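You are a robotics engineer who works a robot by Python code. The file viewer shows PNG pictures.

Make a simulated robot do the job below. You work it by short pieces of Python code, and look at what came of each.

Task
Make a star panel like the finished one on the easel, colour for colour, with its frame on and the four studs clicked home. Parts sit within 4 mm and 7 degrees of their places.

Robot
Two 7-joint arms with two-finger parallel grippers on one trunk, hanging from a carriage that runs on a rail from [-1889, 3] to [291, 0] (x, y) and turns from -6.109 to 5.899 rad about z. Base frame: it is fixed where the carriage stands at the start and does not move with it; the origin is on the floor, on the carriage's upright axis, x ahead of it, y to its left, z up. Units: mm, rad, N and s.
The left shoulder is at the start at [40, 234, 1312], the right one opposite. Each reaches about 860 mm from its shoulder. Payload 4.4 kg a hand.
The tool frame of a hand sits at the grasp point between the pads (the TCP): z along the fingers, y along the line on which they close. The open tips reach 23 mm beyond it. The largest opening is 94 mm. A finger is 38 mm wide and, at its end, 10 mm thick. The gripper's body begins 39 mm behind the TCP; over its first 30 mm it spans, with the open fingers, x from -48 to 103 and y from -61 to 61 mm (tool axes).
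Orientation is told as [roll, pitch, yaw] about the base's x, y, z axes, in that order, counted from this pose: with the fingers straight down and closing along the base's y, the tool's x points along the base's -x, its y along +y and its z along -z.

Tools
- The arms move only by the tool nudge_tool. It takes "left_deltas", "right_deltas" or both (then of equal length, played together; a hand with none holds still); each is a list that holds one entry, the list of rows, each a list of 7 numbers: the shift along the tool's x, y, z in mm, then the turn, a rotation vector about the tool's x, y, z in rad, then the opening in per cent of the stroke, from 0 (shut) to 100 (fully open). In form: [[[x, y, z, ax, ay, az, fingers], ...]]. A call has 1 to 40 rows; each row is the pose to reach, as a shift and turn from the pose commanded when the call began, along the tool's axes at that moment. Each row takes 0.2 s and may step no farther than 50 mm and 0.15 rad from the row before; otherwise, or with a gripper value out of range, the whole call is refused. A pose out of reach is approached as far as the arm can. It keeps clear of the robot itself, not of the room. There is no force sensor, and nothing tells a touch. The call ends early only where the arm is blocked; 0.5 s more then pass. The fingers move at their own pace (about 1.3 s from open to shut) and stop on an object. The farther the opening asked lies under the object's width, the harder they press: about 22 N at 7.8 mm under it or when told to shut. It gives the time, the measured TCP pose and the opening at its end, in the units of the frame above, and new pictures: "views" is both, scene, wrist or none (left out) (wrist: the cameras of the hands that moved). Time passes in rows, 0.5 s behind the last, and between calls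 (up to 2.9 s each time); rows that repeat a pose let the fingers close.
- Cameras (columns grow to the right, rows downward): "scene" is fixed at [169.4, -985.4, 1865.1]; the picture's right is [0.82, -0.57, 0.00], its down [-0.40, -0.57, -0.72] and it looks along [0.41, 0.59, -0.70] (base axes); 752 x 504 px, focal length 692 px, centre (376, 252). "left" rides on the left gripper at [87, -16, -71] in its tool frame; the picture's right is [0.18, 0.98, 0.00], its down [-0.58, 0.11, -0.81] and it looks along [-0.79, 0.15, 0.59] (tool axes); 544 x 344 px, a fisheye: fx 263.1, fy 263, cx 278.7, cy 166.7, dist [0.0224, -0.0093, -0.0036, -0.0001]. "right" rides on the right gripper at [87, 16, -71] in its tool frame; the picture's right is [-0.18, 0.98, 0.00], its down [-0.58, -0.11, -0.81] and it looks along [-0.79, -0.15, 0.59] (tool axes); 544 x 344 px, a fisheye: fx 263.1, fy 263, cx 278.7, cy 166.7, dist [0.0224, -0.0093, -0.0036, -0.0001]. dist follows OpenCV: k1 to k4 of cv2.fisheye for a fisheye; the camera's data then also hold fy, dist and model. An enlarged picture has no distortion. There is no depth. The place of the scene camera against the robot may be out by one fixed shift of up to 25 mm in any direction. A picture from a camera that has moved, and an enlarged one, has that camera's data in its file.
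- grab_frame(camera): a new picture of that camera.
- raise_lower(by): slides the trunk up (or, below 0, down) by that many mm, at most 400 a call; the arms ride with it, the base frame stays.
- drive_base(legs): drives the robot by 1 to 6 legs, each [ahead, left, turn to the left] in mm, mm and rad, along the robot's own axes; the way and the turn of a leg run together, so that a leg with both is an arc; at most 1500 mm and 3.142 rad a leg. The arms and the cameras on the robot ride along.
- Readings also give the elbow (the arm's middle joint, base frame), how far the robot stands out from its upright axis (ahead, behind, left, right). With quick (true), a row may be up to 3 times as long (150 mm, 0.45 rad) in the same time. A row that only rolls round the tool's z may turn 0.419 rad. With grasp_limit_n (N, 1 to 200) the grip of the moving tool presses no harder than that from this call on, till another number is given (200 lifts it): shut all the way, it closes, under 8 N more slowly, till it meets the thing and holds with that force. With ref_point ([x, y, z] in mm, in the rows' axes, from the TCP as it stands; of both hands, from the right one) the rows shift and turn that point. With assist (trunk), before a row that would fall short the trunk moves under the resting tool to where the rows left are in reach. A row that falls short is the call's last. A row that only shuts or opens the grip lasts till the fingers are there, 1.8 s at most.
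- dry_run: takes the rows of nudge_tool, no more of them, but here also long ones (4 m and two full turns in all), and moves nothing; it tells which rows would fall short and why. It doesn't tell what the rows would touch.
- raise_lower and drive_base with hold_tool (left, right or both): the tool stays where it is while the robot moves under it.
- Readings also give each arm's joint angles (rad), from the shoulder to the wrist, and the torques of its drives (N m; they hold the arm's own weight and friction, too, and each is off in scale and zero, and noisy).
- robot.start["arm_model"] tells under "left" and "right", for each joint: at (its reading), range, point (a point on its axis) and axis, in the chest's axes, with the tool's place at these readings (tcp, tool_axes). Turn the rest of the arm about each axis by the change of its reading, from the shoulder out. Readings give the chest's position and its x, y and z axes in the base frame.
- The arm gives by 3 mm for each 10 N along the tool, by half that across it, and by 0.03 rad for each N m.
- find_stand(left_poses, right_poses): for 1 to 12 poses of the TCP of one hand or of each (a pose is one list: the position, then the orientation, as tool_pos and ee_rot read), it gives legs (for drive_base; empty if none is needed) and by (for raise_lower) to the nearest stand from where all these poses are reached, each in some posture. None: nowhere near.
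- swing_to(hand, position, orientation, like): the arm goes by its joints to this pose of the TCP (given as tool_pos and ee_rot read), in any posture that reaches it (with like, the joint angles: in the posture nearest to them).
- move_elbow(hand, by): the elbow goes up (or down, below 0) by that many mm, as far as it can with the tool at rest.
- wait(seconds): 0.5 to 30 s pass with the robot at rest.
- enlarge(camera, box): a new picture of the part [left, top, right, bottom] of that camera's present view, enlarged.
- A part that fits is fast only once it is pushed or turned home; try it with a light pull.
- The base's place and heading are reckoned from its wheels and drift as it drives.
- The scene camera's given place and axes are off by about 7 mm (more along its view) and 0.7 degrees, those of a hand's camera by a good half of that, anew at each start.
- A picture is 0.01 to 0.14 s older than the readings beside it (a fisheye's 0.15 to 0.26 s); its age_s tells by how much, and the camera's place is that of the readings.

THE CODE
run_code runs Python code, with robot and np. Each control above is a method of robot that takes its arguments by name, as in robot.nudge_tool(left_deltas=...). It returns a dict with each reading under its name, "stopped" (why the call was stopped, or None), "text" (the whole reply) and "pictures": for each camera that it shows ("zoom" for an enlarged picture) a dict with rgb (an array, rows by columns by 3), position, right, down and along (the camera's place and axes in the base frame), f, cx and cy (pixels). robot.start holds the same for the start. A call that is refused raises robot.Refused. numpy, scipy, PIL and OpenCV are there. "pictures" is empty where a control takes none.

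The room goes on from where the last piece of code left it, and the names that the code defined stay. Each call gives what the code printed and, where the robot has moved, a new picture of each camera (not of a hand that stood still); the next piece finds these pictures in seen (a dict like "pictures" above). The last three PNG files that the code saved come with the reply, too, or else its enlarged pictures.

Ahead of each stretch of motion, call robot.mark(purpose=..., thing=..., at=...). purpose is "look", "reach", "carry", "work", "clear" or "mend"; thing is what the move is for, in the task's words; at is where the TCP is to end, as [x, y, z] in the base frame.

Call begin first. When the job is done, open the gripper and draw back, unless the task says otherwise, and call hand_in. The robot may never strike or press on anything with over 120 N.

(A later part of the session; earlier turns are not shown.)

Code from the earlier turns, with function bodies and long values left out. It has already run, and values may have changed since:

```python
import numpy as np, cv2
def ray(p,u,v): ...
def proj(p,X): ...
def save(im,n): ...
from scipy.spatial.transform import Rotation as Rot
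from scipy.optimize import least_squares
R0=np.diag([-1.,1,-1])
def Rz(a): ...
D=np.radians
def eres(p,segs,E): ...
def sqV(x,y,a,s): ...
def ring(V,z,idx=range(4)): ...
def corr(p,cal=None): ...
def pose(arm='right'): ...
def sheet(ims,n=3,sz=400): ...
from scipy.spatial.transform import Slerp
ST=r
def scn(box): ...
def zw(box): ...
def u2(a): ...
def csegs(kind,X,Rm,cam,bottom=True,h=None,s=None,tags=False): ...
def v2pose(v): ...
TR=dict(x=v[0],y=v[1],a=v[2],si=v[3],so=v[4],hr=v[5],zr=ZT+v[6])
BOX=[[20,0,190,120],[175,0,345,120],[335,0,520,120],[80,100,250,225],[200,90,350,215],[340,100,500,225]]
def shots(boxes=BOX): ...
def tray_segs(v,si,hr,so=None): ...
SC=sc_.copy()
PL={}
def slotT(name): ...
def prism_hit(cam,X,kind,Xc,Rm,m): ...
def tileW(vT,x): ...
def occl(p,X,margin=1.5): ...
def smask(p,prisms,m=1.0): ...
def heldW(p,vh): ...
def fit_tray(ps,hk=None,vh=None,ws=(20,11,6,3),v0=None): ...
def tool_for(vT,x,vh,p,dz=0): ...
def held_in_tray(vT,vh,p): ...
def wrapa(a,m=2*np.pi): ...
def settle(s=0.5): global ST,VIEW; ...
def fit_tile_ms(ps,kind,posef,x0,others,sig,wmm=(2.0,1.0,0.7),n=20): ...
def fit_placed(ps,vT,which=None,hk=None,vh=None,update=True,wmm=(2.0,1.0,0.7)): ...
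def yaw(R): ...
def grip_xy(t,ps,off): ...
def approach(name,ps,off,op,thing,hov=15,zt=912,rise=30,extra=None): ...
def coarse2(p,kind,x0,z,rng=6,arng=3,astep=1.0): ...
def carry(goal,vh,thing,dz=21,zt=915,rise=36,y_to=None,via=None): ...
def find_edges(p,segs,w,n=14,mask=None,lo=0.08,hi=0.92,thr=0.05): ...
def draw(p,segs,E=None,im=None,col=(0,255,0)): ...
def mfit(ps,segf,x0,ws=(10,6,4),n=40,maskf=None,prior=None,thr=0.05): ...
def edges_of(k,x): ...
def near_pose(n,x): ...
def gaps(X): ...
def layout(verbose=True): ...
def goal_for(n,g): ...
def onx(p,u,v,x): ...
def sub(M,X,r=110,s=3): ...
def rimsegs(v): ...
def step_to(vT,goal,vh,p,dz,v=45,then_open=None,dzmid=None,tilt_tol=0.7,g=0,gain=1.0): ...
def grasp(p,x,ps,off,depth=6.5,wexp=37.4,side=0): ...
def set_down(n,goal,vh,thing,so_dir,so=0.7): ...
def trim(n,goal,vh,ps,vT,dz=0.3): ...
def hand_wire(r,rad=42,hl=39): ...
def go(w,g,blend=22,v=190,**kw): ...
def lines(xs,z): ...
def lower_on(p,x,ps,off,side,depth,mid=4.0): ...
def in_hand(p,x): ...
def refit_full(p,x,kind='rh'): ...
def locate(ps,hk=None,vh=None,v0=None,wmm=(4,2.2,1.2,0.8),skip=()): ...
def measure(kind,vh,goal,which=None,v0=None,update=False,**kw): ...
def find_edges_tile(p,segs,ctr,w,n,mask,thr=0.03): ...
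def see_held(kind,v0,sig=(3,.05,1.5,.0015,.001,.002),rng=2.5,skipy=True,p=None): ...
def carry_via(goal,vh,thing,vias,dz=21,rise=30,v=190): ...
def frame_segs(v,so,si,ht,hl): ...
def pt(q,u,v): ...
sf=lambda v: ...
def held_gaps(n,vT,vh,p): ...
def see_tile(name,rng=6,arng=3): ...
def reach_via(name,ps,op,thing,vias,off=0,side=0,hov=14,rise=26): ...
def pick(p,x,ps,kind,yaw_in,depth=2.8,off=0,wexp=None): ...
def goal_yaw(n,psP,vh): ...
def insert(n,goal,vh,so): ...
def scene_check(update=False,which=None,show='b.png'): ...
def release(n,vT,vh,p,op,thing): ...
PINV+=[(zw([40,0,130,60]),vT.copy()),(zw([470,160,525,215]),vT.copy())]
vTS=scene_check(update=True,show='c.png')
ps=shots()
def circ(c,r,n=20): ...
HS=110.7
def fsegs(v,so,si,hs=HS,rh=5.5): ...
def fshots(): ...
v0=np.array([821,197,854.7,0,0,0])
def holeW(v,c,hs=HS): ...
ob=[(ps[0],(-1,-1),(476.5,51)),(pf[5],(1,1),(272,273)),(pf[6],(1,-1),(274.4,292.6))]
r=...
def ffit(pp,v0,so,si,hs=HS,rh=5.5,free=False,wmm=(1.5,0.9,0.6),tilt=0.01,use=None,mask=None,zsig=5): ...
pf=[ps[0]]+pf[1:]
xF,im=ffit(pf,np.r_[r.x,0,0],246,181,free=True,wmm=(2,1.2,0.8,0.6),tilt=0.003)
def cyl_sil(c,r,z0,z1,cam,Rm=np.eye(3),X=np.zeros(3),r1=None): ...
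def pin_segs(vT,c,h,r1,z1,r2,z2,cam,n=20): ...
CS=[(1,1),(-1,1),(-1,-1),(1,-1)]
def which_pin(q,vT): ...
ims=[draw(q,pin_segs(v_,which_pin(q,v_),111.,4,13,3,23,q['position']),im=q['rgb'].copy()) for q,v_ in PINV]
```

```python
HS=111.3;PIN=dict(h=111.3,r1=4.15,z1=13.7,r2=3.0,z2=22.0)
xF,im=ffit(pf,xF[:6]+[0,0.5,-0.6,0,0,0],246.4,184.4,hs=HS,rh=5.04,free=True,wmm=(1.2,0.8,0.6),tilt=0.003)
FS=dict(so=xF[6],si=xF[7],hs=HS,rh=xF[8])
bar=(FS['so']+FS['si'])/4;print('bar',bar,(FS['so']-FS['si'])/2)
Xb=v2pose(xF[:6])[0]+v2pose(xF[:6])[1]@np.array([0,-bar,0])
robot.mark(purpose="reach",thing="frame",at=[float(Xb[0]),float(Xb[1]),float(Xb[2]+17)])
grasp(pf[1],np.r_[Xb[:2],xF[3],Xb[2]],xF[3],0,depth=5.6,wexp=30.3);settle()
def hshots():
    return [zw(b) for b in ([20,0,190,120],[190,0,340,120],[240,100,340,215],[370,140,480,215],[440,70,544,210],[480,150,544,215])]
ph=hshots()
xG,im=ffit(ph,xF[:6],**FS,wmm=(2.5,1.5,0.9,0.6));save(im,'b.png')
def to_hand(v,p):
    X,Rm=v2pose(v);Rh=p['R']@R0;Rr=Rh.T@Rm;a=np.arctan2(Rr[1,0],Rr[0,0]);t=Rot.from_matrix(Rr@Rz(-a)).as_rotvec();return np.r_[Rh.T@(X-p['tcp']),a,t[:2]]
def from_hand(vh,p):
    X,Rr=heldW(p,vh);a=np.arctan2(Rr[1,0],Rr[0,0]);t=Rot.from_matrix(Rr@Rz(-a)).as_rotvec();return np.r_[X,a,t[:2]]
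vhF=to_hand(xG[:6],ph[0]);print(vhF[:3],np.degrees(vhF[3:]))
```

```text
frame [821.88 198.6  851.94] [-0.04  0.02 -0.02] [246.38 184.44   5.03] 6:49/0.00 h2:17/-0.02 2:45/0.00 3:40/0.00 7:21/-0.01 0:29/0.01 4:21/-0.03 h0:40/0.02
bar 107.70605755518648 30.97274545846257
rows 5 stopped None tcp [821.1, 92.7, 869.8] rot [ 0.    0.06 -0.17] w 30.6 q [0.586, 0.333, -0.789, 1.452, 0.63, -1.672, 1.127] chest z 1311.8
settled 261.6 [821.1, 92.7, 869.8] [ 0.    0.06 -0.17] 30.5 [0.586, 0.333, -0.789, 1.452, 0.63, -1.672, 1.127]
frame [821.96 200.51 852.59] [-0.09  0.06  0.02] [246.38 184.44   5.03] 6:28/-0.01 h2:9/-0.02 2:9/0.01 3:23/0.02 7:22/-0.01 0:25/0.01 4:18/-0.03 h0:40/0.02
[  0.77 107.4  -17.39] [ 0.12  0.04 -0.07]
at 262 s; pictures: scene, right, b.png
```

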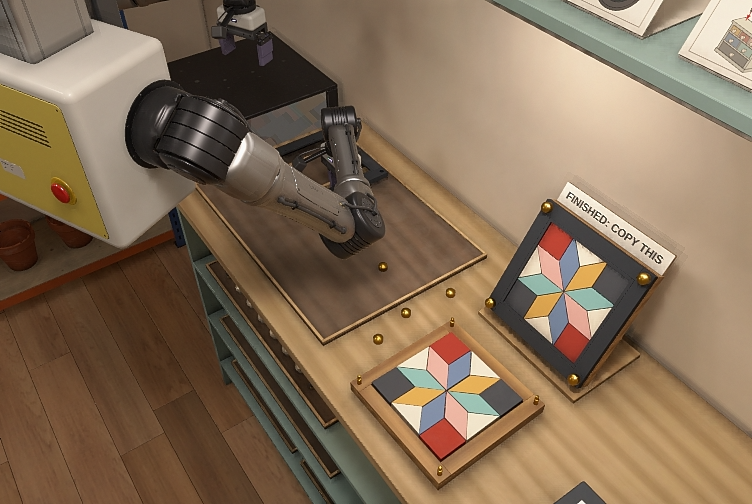

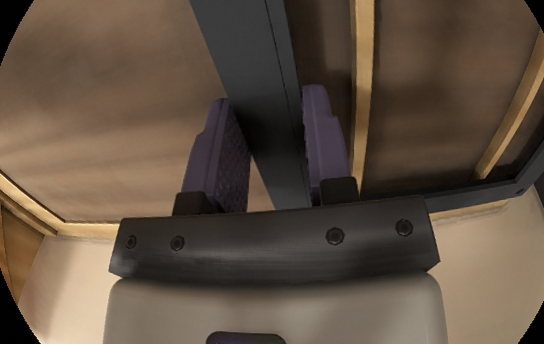

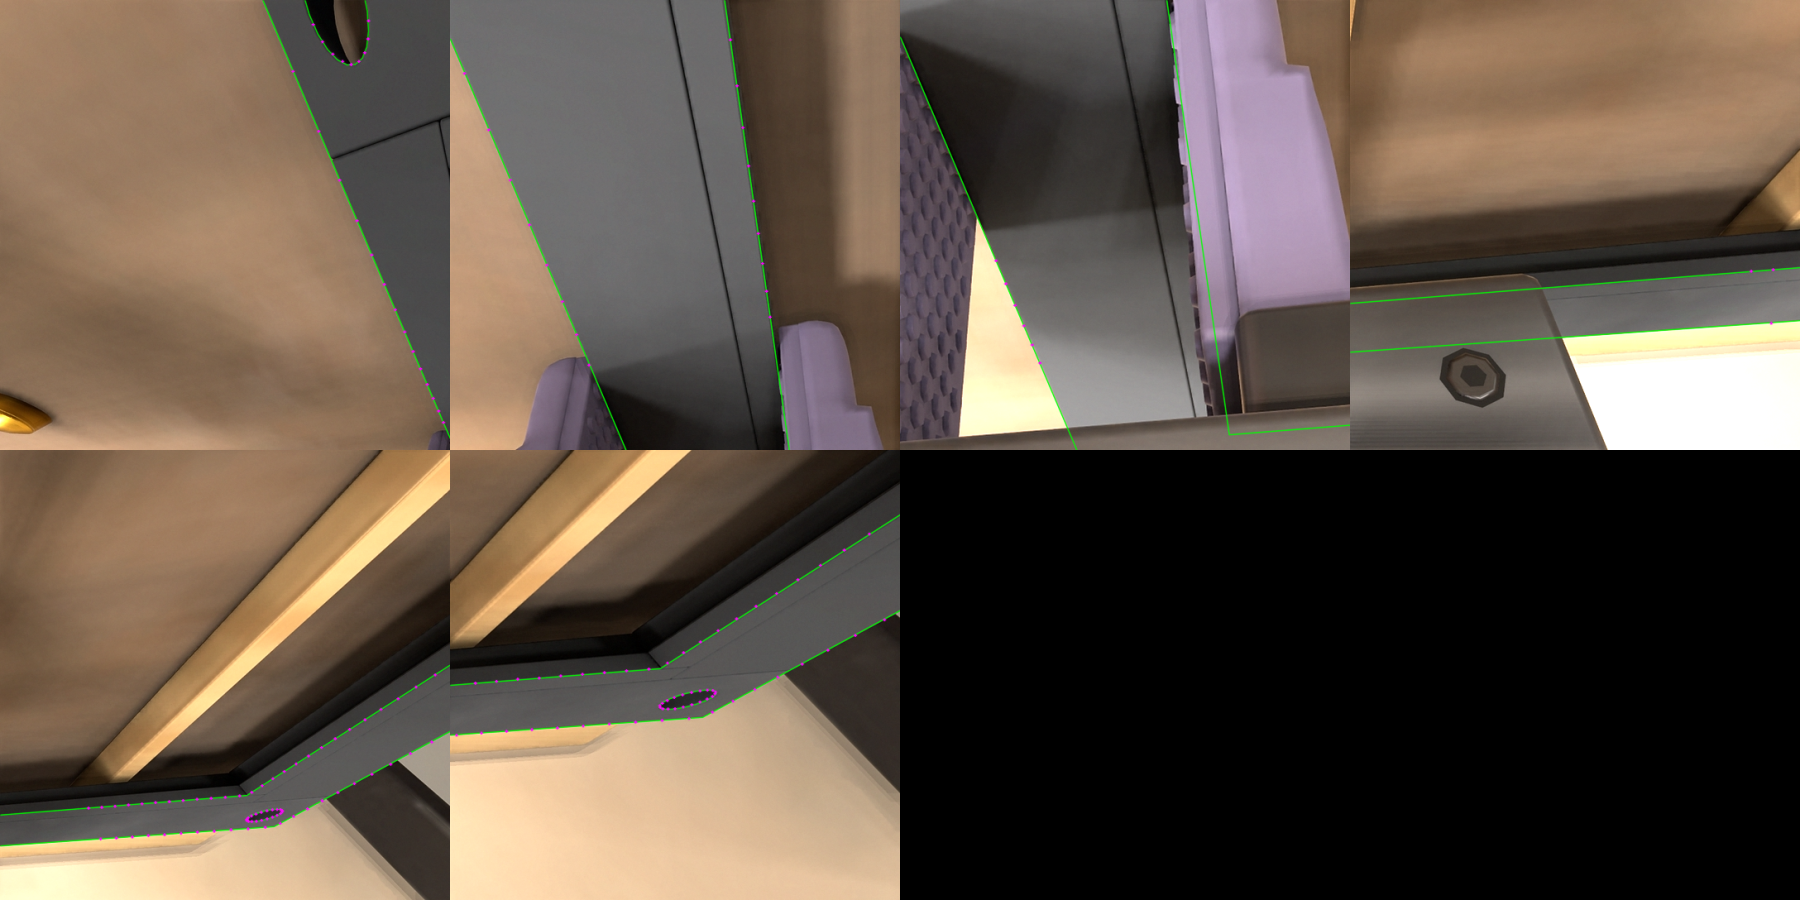

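```python
P,R=pose()
robot.mark(purpose="carry",thing="frame",at=[664.,-602.,878.])
go([(P+[0,0,14],R),(P+[-6,-14,34],R)],g=0,v=70,blend=8);settle()
ph=hshots()
xG,im=ffit(ph,from_hand(vhF,ph[0]),**FS,wmm=(4,2.5,1.5,0.9,0.6),tilt=0.05);save(im,'b.png')
vh2=to_hand(xG[:6],ph[0]);print(vh2[:3],np.degrees(vh2[3:]),ST['right_joint torques'])
```

```text
rows 6 stopped None tcp [814.4, 79.0, 906.2] rot [-0.11  0.17 -0.17] w 30.5 q [0.583, 0.377, -0.757, 1.58, 0.663, -1.768, 1.161] chest z 1311.8
settled 263.6 [814.6, 78.5, 905.7] [-0.11  0.17 -0.17] 30.5 [0.581, 0.377, -0.757, 1.58, 0.663, -1.768, 1.159]
frame [815.65 185.61 888.63] [-0.08 -0.27  0.17] [246.38 184.44   5.03] 6:27/-0.02 h2:9/-0.00 2:9/0.07 3:24/0.06 7:22/-0.03 0:25/0.05 4:18/-0.06 h0:40/0.02
[  0.94 107.75 -17.06] [ 0.1  -0.22 -0.04] [16.42, 0.3, 6.1, 6.86, 0.07, 0.26, 0.11]
at 264 s; pictures: scene, right, b.png
```

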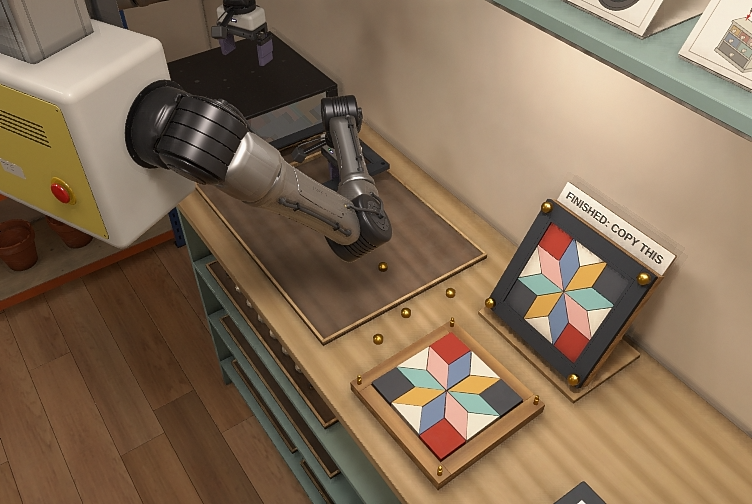

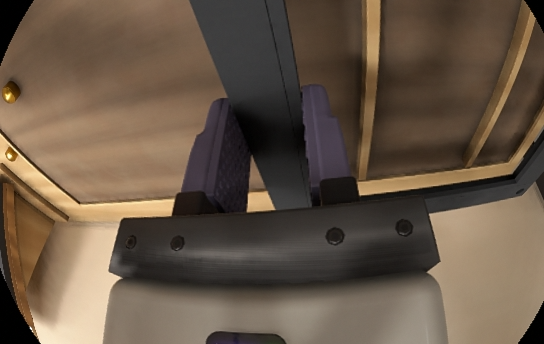

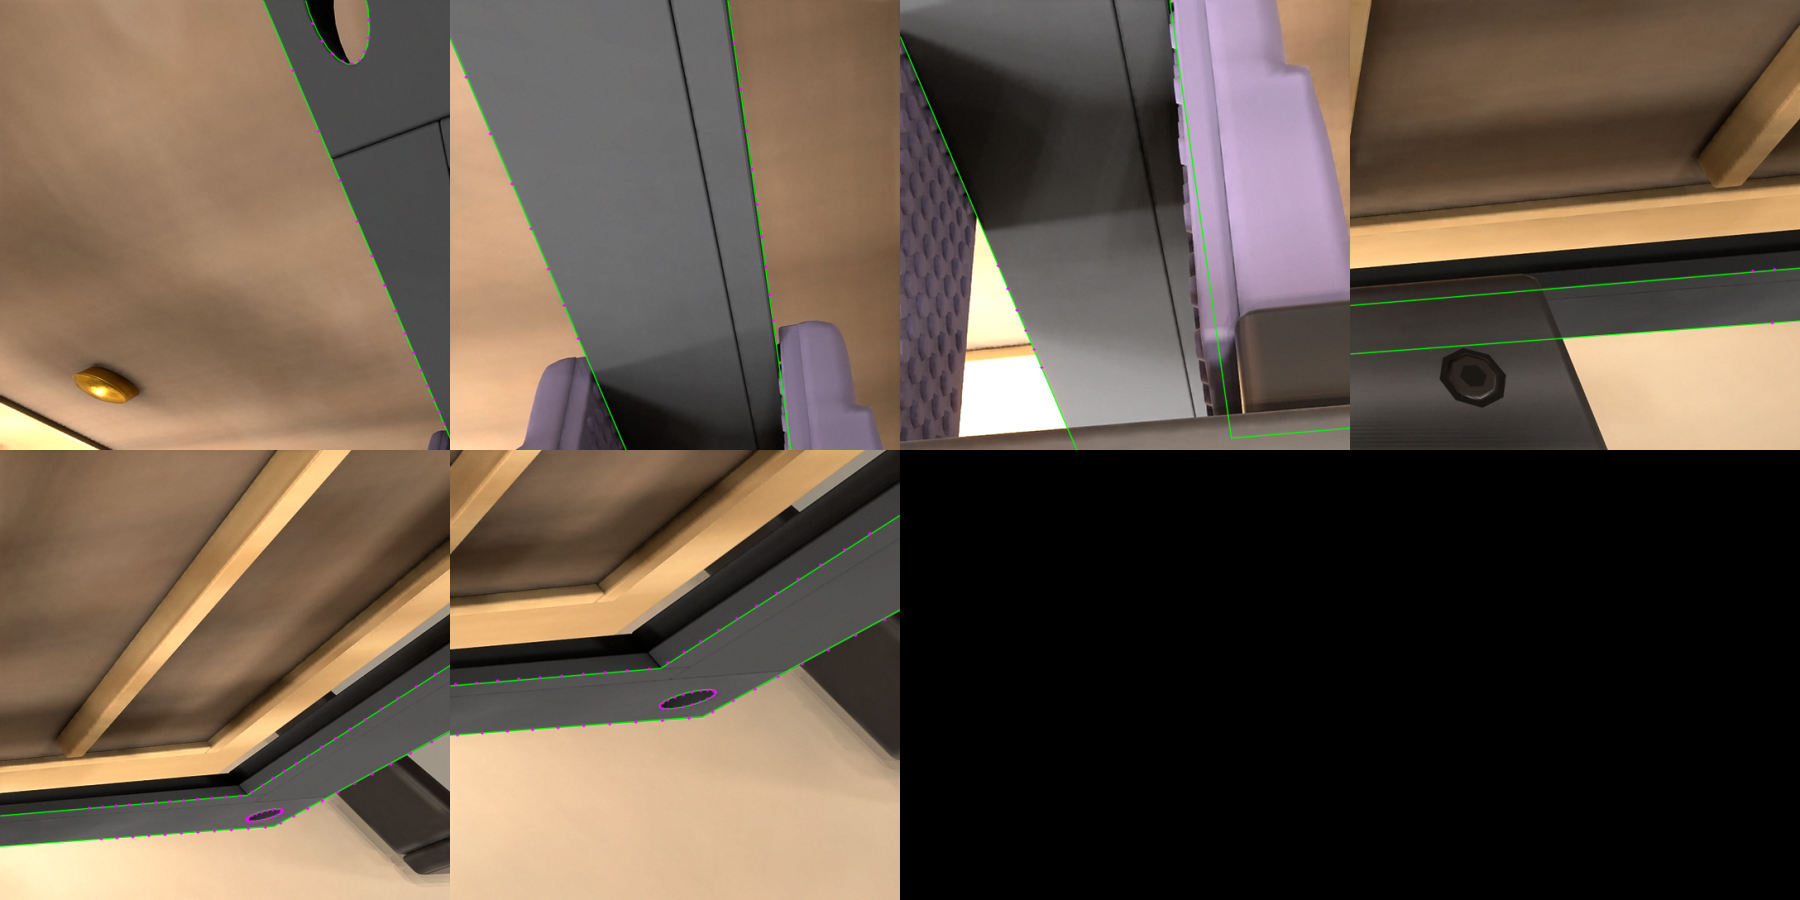

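```python
vhF=np.r_[0.85,107.55,-17.25,D(0.11),D(-0.05),D(-0.05)]
HT=13.0
def frame_tool(vT,dz,off=(0,0,0)):
    X,Rm=v2pose(vT);Xs=X+Rm@np.array([off[0],off[1],HT+dz]);Rs=Rm@Rz(off[2]);Xh,Rh=v2pose(vhF);Rt=Rs@Rh.T
    return Xs-Rt@Xh,Rt@R0
vT0=np.array([660.4,-494.2,845.2,D(1.98),0,0])
Pt,Rt=frame_tool(vT0,27.5);print(Pt,np.degrees(yaw(Rt)))
P,R=pose();sl=Slerp([0,1],Rot.from_matrix([R,Rt]))
go([(np.array([745,-70,914.]),sl(.25).as_matrix()),(np.array([674,-280,916.]),sl(.6).as_matrix()),(Pt+[0,35,11],Rt),(Pt,Rt)],g=0,v=170,blend=35);settle()
ph=hshots()
xG,im=ffit(ph,from_hand(vhF,ph[0]),**FS,wmm=(1.2,0.8,0.6),tilt=0.01);save(im,'a.png')
vh2=to_hand(xG[:6],ph[0]);print(vh2[:3],np.degrees(vh2[3:]))
ps=shots();save(sheet([p['rgb'] for p in ps],3,500),'b.png')
```

```text
[ 663.08 -601.73  902.86] 1.8700218166211884
rows 24 stopped None tcp [664.4, -601.7, 896.5] rot [0.29 0.11 1.83] w 30.5 q [-0.827, 1.897, -0.913, 1.581, 0.74, 0.29, 1.463] chest z 1312.2
settled 269.4 [666.0, -601.2, 897.4] [0.29 0.11 1.95] 30.5 [-0.831, 1.899, -0.911, 1.578, 0.737, 0.293, 1.464]
frame [ 662.8  -494.44  881.11] [1.98 0.13 0.27] [246.38 184.44   5.03] 6:27/-0.01 h2:9/0.02 2:9/-0.01 3:24/-0.04 0:26/0.01 4:14/0.02 7:18/0.11 h0:34/-0.03
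[  1.42 107.83 -16.86] [ 0.   -0.15  0.15]
at 269 s; pictures: scene, right, a.png, b.png
```

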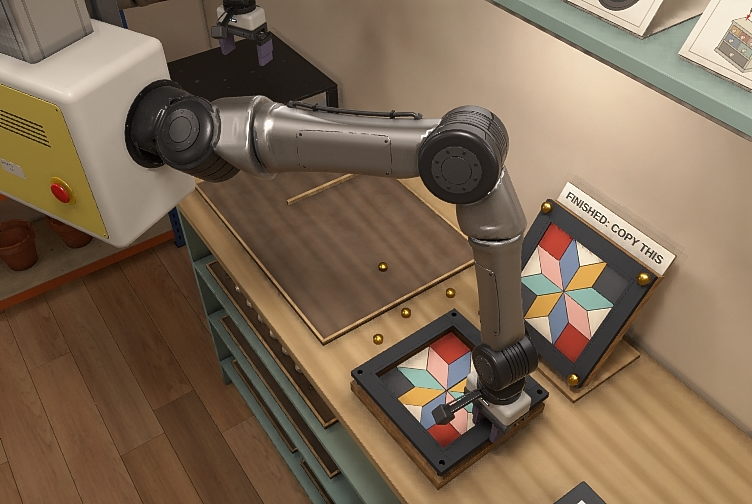

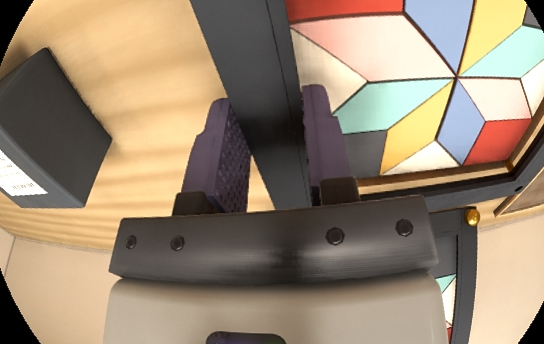

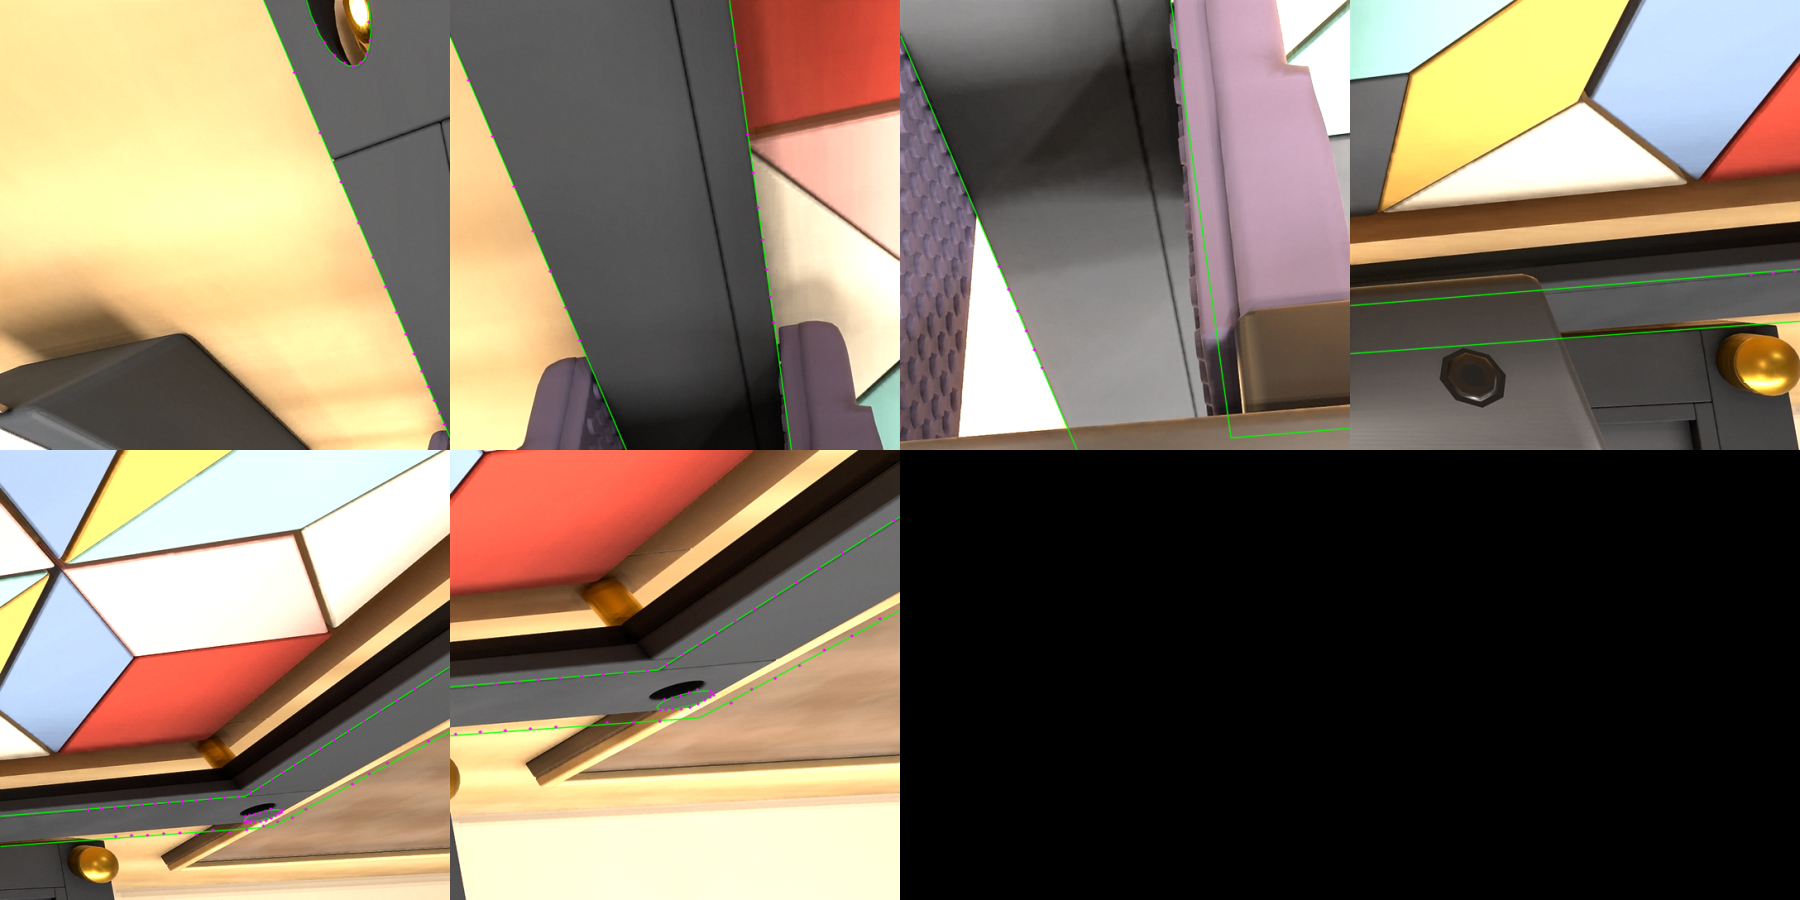

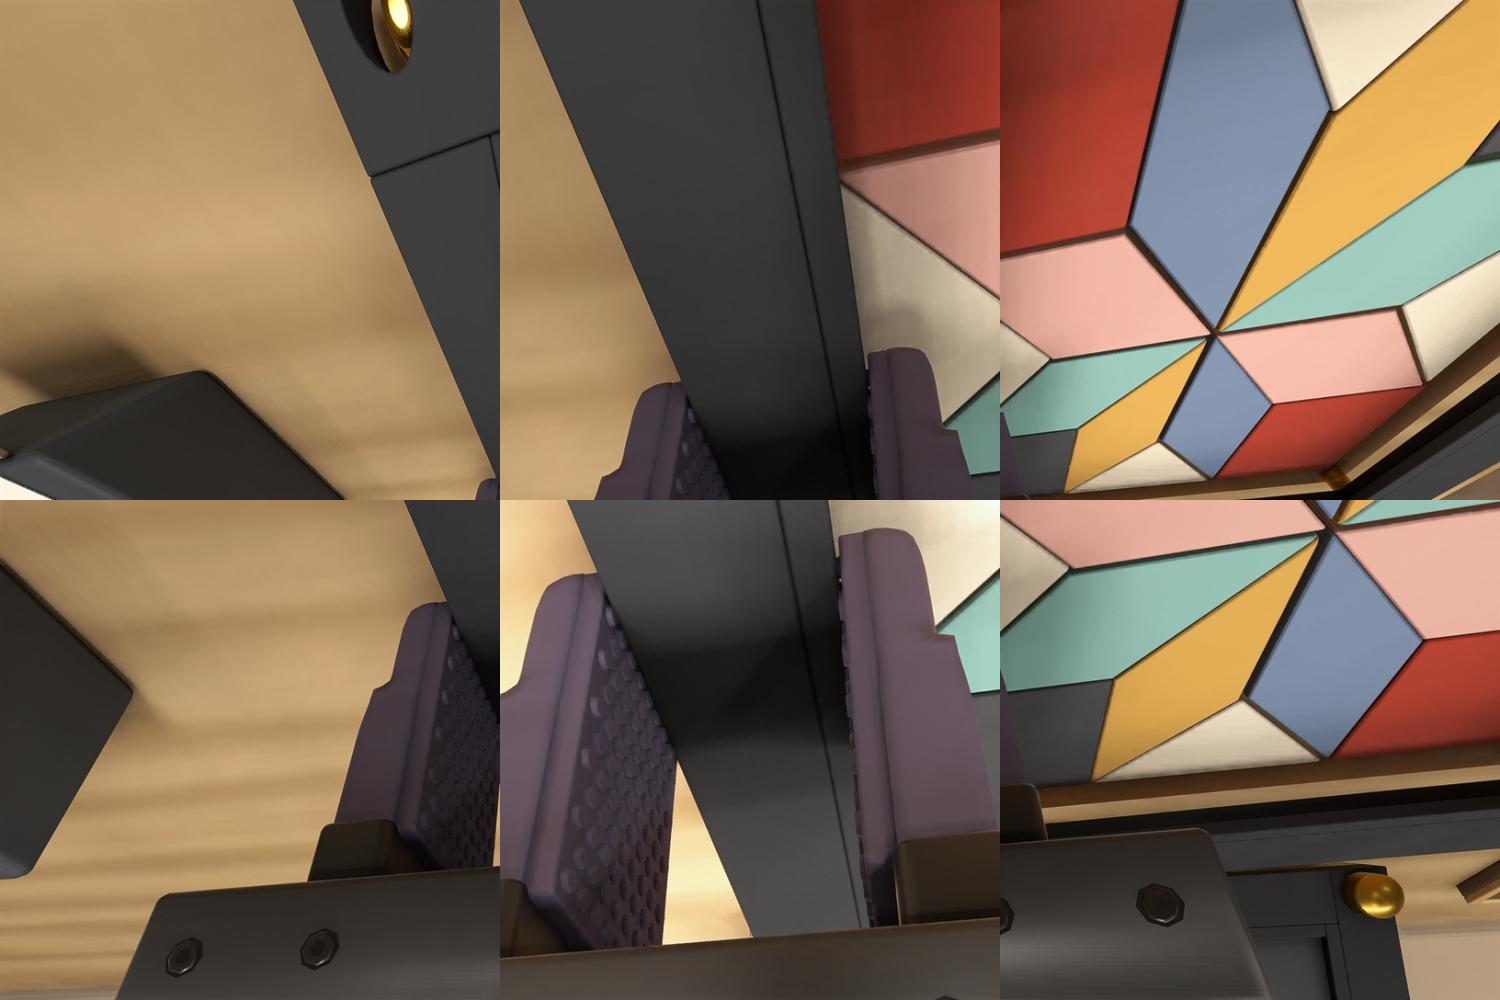

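```python
def frame_hides(q,X,v,m=1.0):
    # is the line of sight from the camera to X blocked by the frame ring
    Xf,Rm=v2pose(v);c=Rm.T@(q['position']-Xf);x=Rm.T@(X-Xf)
    for z in (0.,-3,-6,-9,-HT):
        if x[2]>z-0.3: continue
        u=c+(x-c)*(z-c[2])/(x[2]-c[2]);r_=np.abs(u[:2]).max()
        if (FS['si']/2 if z>-5 else 96.5)-m<r_<FS['so']/2+m: return True
    return False
_smask0=globals().get('_smask0',smask);FHIDE=[None]
def smask(p,prisms,m=1.0):
    f0=_smask0(p,prisms,m)
    return (lambda X,u:f0(X,u) or frame_hides(p,X,FHIDE[0],1.5)) if FHIDE[0] is not None else f0
def frame_state(v0T=None,show=True,vh0=None):
    ph=hshots()
    xG,im=ffit(ph,from_hand(vhF if vh0 is None else vh0,ph[0]),**FS,wmm=(5,3,1.8,1.0,0.6),tilt=0.03,zsig=2)
    ps=shots([[335,0,520,120],[340,100,500,225],[290,0,400,110],[400,20,544,130],[440,90,544,200],[175,0,345,120]])
    FHIDE[0]=xG[:6]
    try: vT,obs=locate(ps,None,None,v0T)
    finally: FHIDE[0]=None
    ims=[]
    for p in ps:
        i_=p['rgb'].copy();S=tray_segs(vT,TR['si'],TR['hr'],TR['so']);draw(p,S[8:],[e for q,n,E in obs if q is p for e in E],im=i_,col=(255,255,0))
        for n,(k,x) in PL.items(): draw(p,csegs(k,*tileW(vT,x),p['position'],False),im=i_)
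        ims.append(i_)
    X,Rm=v2pose(vT);Xf,Rf=v2pose(xG[:6])
    for c in CS:
        h=Rm.T@(Xf+Rf@np.array([c[0]*HS,c[1]*HS,-HT])-X);print(' hole',c,'off',h[:2]-np.array(c)*HS,'bottom above rim %.2f'%h[2])
    vh2=to_hand(xG[:6],ph[0]);print('in hand',vh2[:3],np.degrees(vh2[3:]))
    if show: save(im,'a.png');save(sheet(ims,3,500),'b.png')
    return vT,xG[:6],ps[0],vh2
vT,vFr,p,vh2=frame_state(vT0)
q=scn([345,300,555,490]);save(cv2.resize(q['rgb'],None,fx=1.5,fy=1.5,interpolation=cv2.INTER_CUBIC),'c.png');print(ST['right_joint torques'])
```

```text
frame [ 663.02 -494.5   881.2 ] [1.9  0.23 0.45] [246.38 184.44   5.03] 6:27/-0.01 h2:9/0.02 2:9/-0.01 3:24/-0.04 7:17/0.12 0:26/0.00 4:13/0.07 h0:34/-0.03
loc [ 660.69 -493.89  845.6 ] 2.04 rim:92/0.01 rh4:92/0.06 rh3:74/0.03 rh2:92/0.02 rh1:162/0.04 rh0:158/0.05 rh7:119/0.10 rh6:109/0.06 rh5:142/0.06 sq1:15/0.05 sq2:50/0.10 sq0:106/0.05 sq3:36/0.19 tr2:29/0.02 tr1:68/0.04 tr0:58/0.03 tr3:55/0.11
 hole (1, 1) off [ 2.47 -0.93] bottom above rim 22.40
 hole (-1, 1) off [ 2.47 -0.38] bottom above rim 23.98
 hole (-1, -1) off [ 1.92 -0.38] bottom above rim 22.81
 hole (1, -1) off [ 1.92 -0.92] bottom above rim 21.22
in hand [  1.63 107.77 -16.77] [-0.08 -0.05  0.33]
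[3.68, 15.66, -1.91, -2.93, 0.11, 0.24, 0.22]
at 269 s; pictures: a.png, b.png, c.png
```

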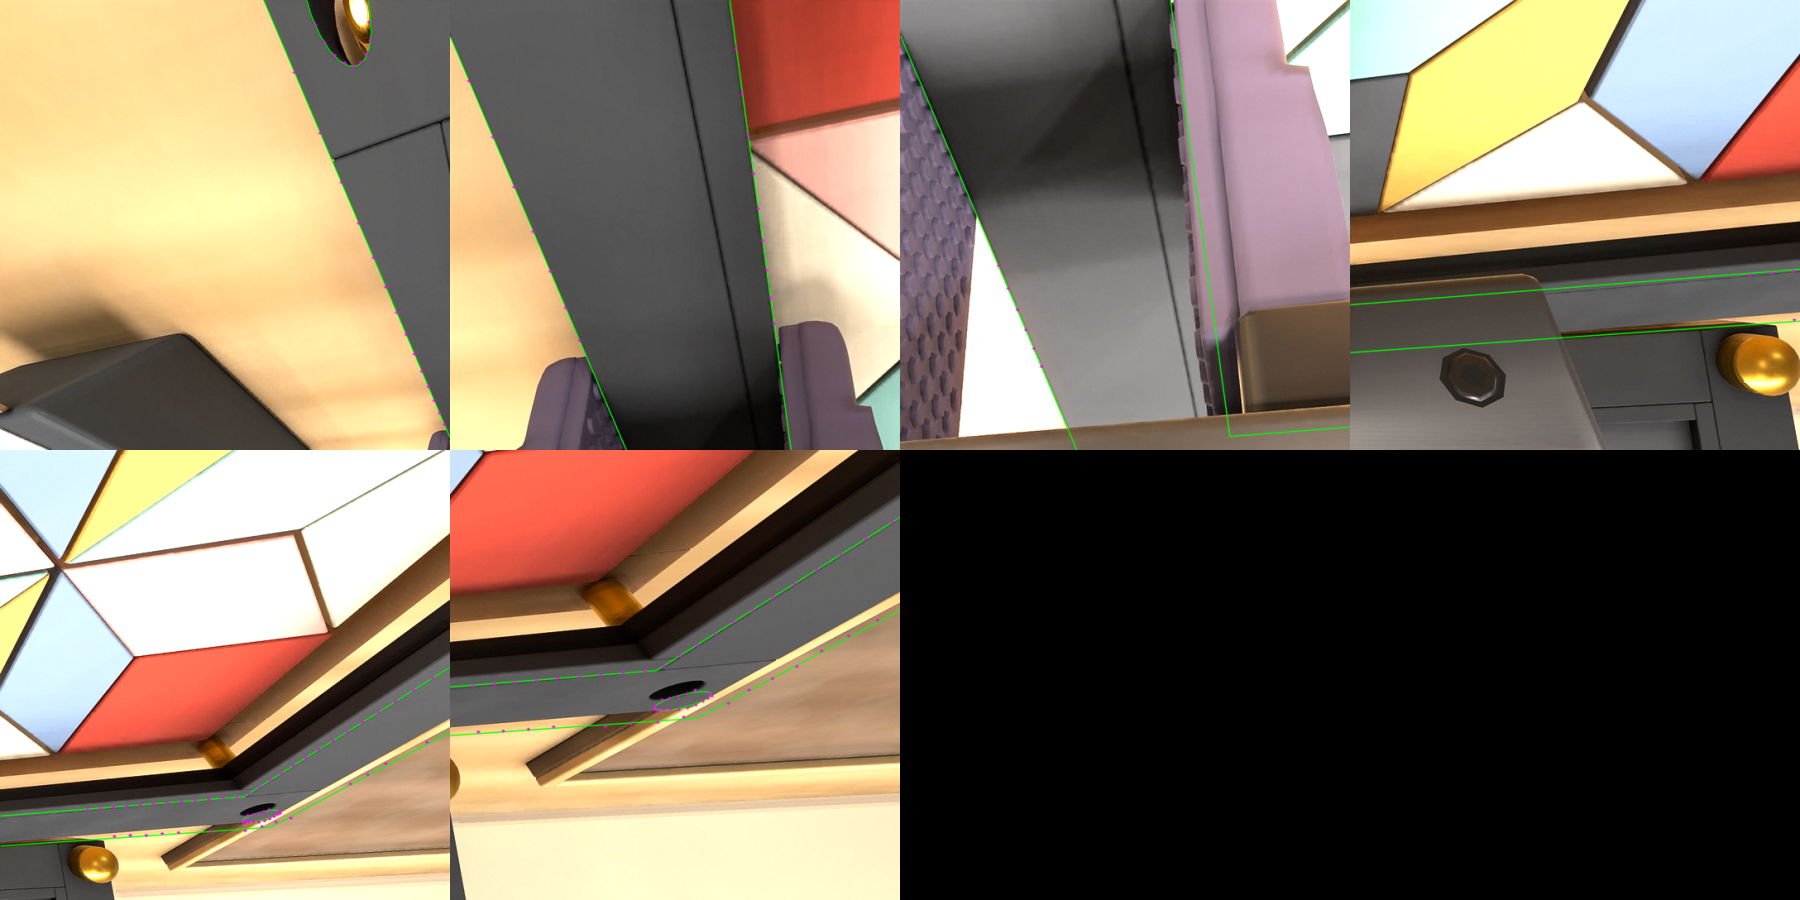

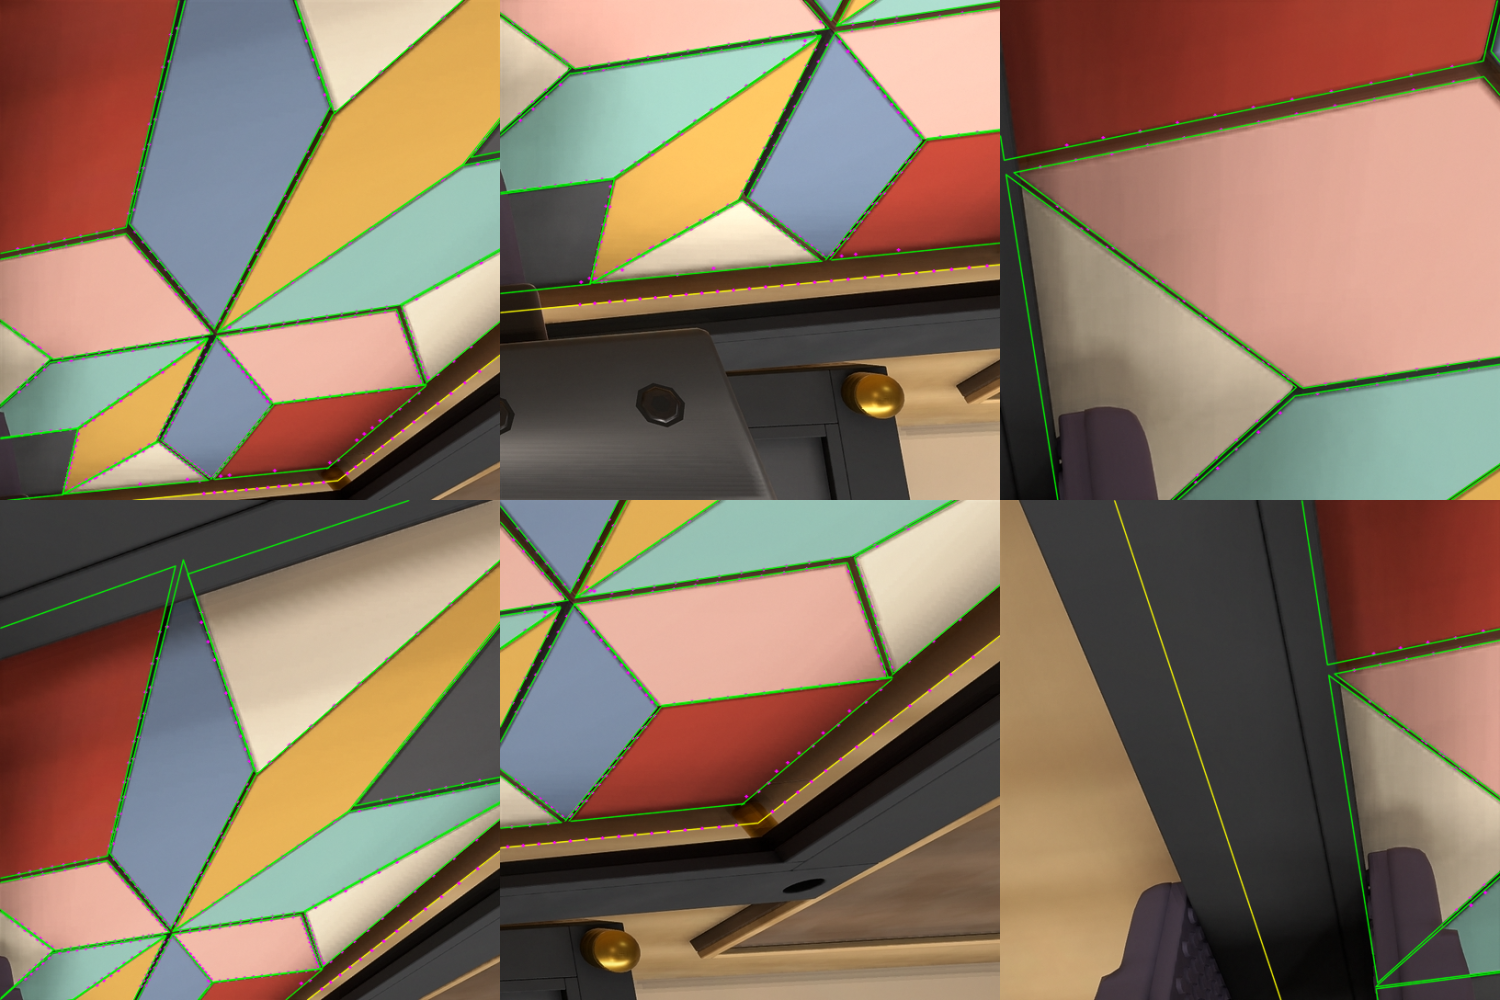

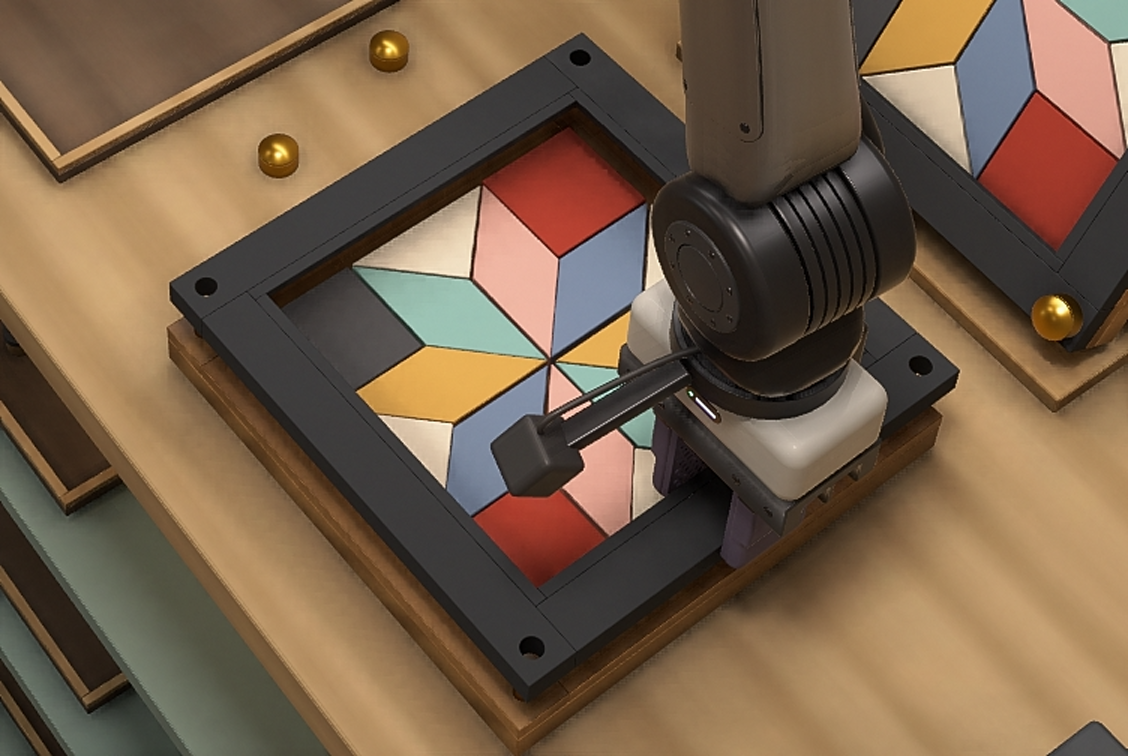

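```python
from scipy import ndimage as ndi
def dark_blob(q,u0,rad=60):
    g=q['rgb'].astype(float).sum(2);Hh,Ww=g.shape;yy,xx=np.mgrid[:Hh,:Ww];win=(xx-u0[0])**2+(yy-u0[1])**2<rad**2
    ref=np.median(g[win&(g<260)]);lab,n=ndi.label(g<0.62*ref);best=None
    for i in range(1,n+1):
        m=lab==i;a=m.sum()
        if 120<a<2500:
            c=np.array([xx[m].mean()+.5,yy[m].mean()+.5]);d=np.linalg.norm(c-u0)
            if d<rad and (best is None or d<best[0]): best=(d,c,a)
    return best
def roll_about_bar(vh,a):
    X,Rm=v2pose(vh);Pv=X+Rm@np.array([0,-bar,-3]);Rr=Rot.from_rotvec([a,0,0]).as_matrix();v=vh.copy();v[:3]=Pv+Rr@(X-Pv);v[4]+=a;return v
def frame_hand(vh0=None):
    ph=hshots();vh0=vhF if vh0 is None else vh0;q=ph[5]
    u0=proj(q,holeW(from_hand(vh0,q),(1,1),HS)[None])[0];b=dark_blob(q,u0)
    if b:
        r=least_squares(lambda a:proj(q,holeW(from_hand(roll_about_bar(vh0,a[0]),q),(1,1),HS)[None])[0]-b[1],[0.]);print('blob',b[1],b[2],'roll %.2f'%np.degrees(r.x[0]),r.fun);vh0=roll_about_bar(vh0,r.x[0])
    xG,im=ffit(ph,from_hand(vh0,ph[0]),**FS,wmm=(1.2,0.8,0.6),tilt=0.01,zsig=1)
    return xG[:6],im,ph
def report(vT,vF):
    X,Rm=v2pose(vT);Xf,Rf=v2pose(vF);out=[]
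    for c in CS:
        h=Rm.T@(Xf+Rf@np.array([c[0]*HS,c[1]*HS,-HT])-X);out.append(np.r_[h[:2]-np.array(c)*HS,h[2]]);print(' hole',c,'off',out[-1][:2],'bottom above rim %.2f'%h[2])
    return np.array(out)
vFr,im,ph=frame_hand();save(im,'a.png');report(vT,vFr);vh2=to_hand(vFr,ph[0]);print(vh2[:3],np.degrees(vh2[3:]))
def to_scene(vT,vF):
    X,Rm=v2pose(vT);Xf,Rf=v2pose(vF);Xs,Rs=v2pose(vTS);Rr=Rs@Rm.T@Rf;a=np.arctan2(Rr[1,0],Rr[0,0]);t=Rot.from_matrix(Rr@Rz(-a)).as_rotvec();return np.r_[Xs+Rs@Rm.T@(Xf-X),a,t[:2]]
def frame_scene(v0,show='b.png',hand=True):
    X,Rm=v2pose(v0);bs=[]
    q0=scn([345,300,555,490]);F0=robot.grab_frame(camera='scene')['pictures']['scene'];F0=corr(dict(F0,pos0=F0['position'],right0=F0['right'],down0=F0['down'],along0=F0['along']),SC)
    for c,k in [(c,0.85) for c in CS]+[((-1,0),0.95),((0,1),0.95)]:
        u=proj(F0,(X+Rm@np.array([c[0]*HS*k,c[1]*HS*k,0]))[None])[0];u=np.clip(u,[32,22],[720,482]);bs.append([int(u[0]-32),int(u[1]-22),int(u[0]+32),int(u[1]+22)])
    qs=[scn(b) for b in bs];P,R=pose()
    for q in qs: q.update(tcp=np.array([0,0,5000.]),R=R0,open=50)
    def mk(q,Xw):
        if not hand: return False
        d=q['position']-Xw;t=np.linspace(0,0.5,120)[:,None];L=Xw+t*d;h=L[:,2]-P[2];r_=np.linalg.norm(L[:,:2]-P[:2],axis=1)
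        return bool((r_<np.where(h<35,38,np.where(h<100,115,75))).any())
    x,im=ffit_s(qs,v0,mk);save(im,show);return x
def ffit_s(pp,v0,mask,wmm=(2.5,1.5,1.0)):
    x=np.array(v0);x0=x.copy();sig=np.r_[3,3,3,.02,.02,.02];sf=lambda x:fsegs(x,FS['so'],FS['si'],HS,FS['rh'])
    for w in wmm:
        S=sf(x);L=[]
        for q in pp:
            sc=q['f']/np.linalg.norm(x[:3]-q['position']);mk=lambda X,u,q=q:mask(q,X)
            E=[e for e in find_edges(q,S[:8],max(3,round(w*sc)),60,mk,0.02,0.98,0.04)]
            E+=[(8+e[0],*e[1:]) for e in find_edges(q,S[8:],max(3,round(w*sc)),1,None,0.5,0.5,0.04)]
            if E: L.append((q,E,1/sc))
        def f(x,split=False):
            S=sf(x);R_=[eres(q,S,E)*wt/0.15 for q,E,wt in L];return R_ if split else np.concatenate(R_+[(x-x0)/sig])
        x=least_squares(f,x,loss='cauchy',f_scale=max(1,w),x_scale='jac').x
    d={}
    for (q,E,wt),r_ in zip(L,f(x,True)):
        for e,rr in zip(E,r_): d.setdefault(e[0] if e[0]<8 else 'h%d'%((e[0]-8)//20),[]).append(rr*.15)
    print('scene frame',x[:3],np.degrees(x[3:6]),' '.join('%s:%d/%.2f'%(k,len(v_),np.median(v_)) for k,v_ in d.items()))
    Es={id(q):E for q,E,_ in L}
    return x,sheet([draw(q,sf(x),Es.get(id(q),[]),im=np.clip(q['rgb']*1.5,0,255).astype(np.uint8)) for q in pp],3,560)
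vFS=frame_scene(to_scene(vT,vFr));report(vTS,vFS)
```

```text
blob [274.6  290.56] 842 roll -0.82 [ 1.68 -1.45]
frame [ 662.62 -494.51  879.39] [ 2.01 -0.57  0.17] [246.38 184.44   5.03] 6:27/-0.01 h2:9/-0.00 2:9/0.04 3:24/0.03 7:21/-0.01 0:27/0.03 4:19/-0.03 h0:40/0.02
 hole (1, 1) off [ 1.91 -0.89] bottom above rim 19.50
 hole (-1, 1) off [ 1.91 -0.78] bottom above rim 20.11
 hole (-1, -1) off [ 1.8  -0.77] bottom above rim 22.09
 hole (1, -1) off [ 1.8  -0.88] bottom above rim 21.48
[  1.24 107.77 -18.58] [ 0.03 -0.86  0.08]
scene frame [ 662.87 -496.65  877.88] [ 1.84 -0.61  0.07] 0:88/0.03 3:1/0.07 4:68/-0.03 7:1/-0.02 h0:20/-0.00 1:67/0.00 5:58/-0.02 h1:20/-0.01 6:8/-0.05 h2:20/-0.02 h3:20/0.00
 hole (1, 1) off [ 1.61 -1.31] bottom above rim 20.29
 hole (-1, 1) off [ 1.61 -1.16] bottom above rim 20.64
 hole (-1, -1) off [ 1.47 -1.16] bottom above rim 22.62
 hole (1, -1) off [ 1.46 -1.3 ] bottom above rim 22.28
at 269 s; pictures: a.png, b.png
```

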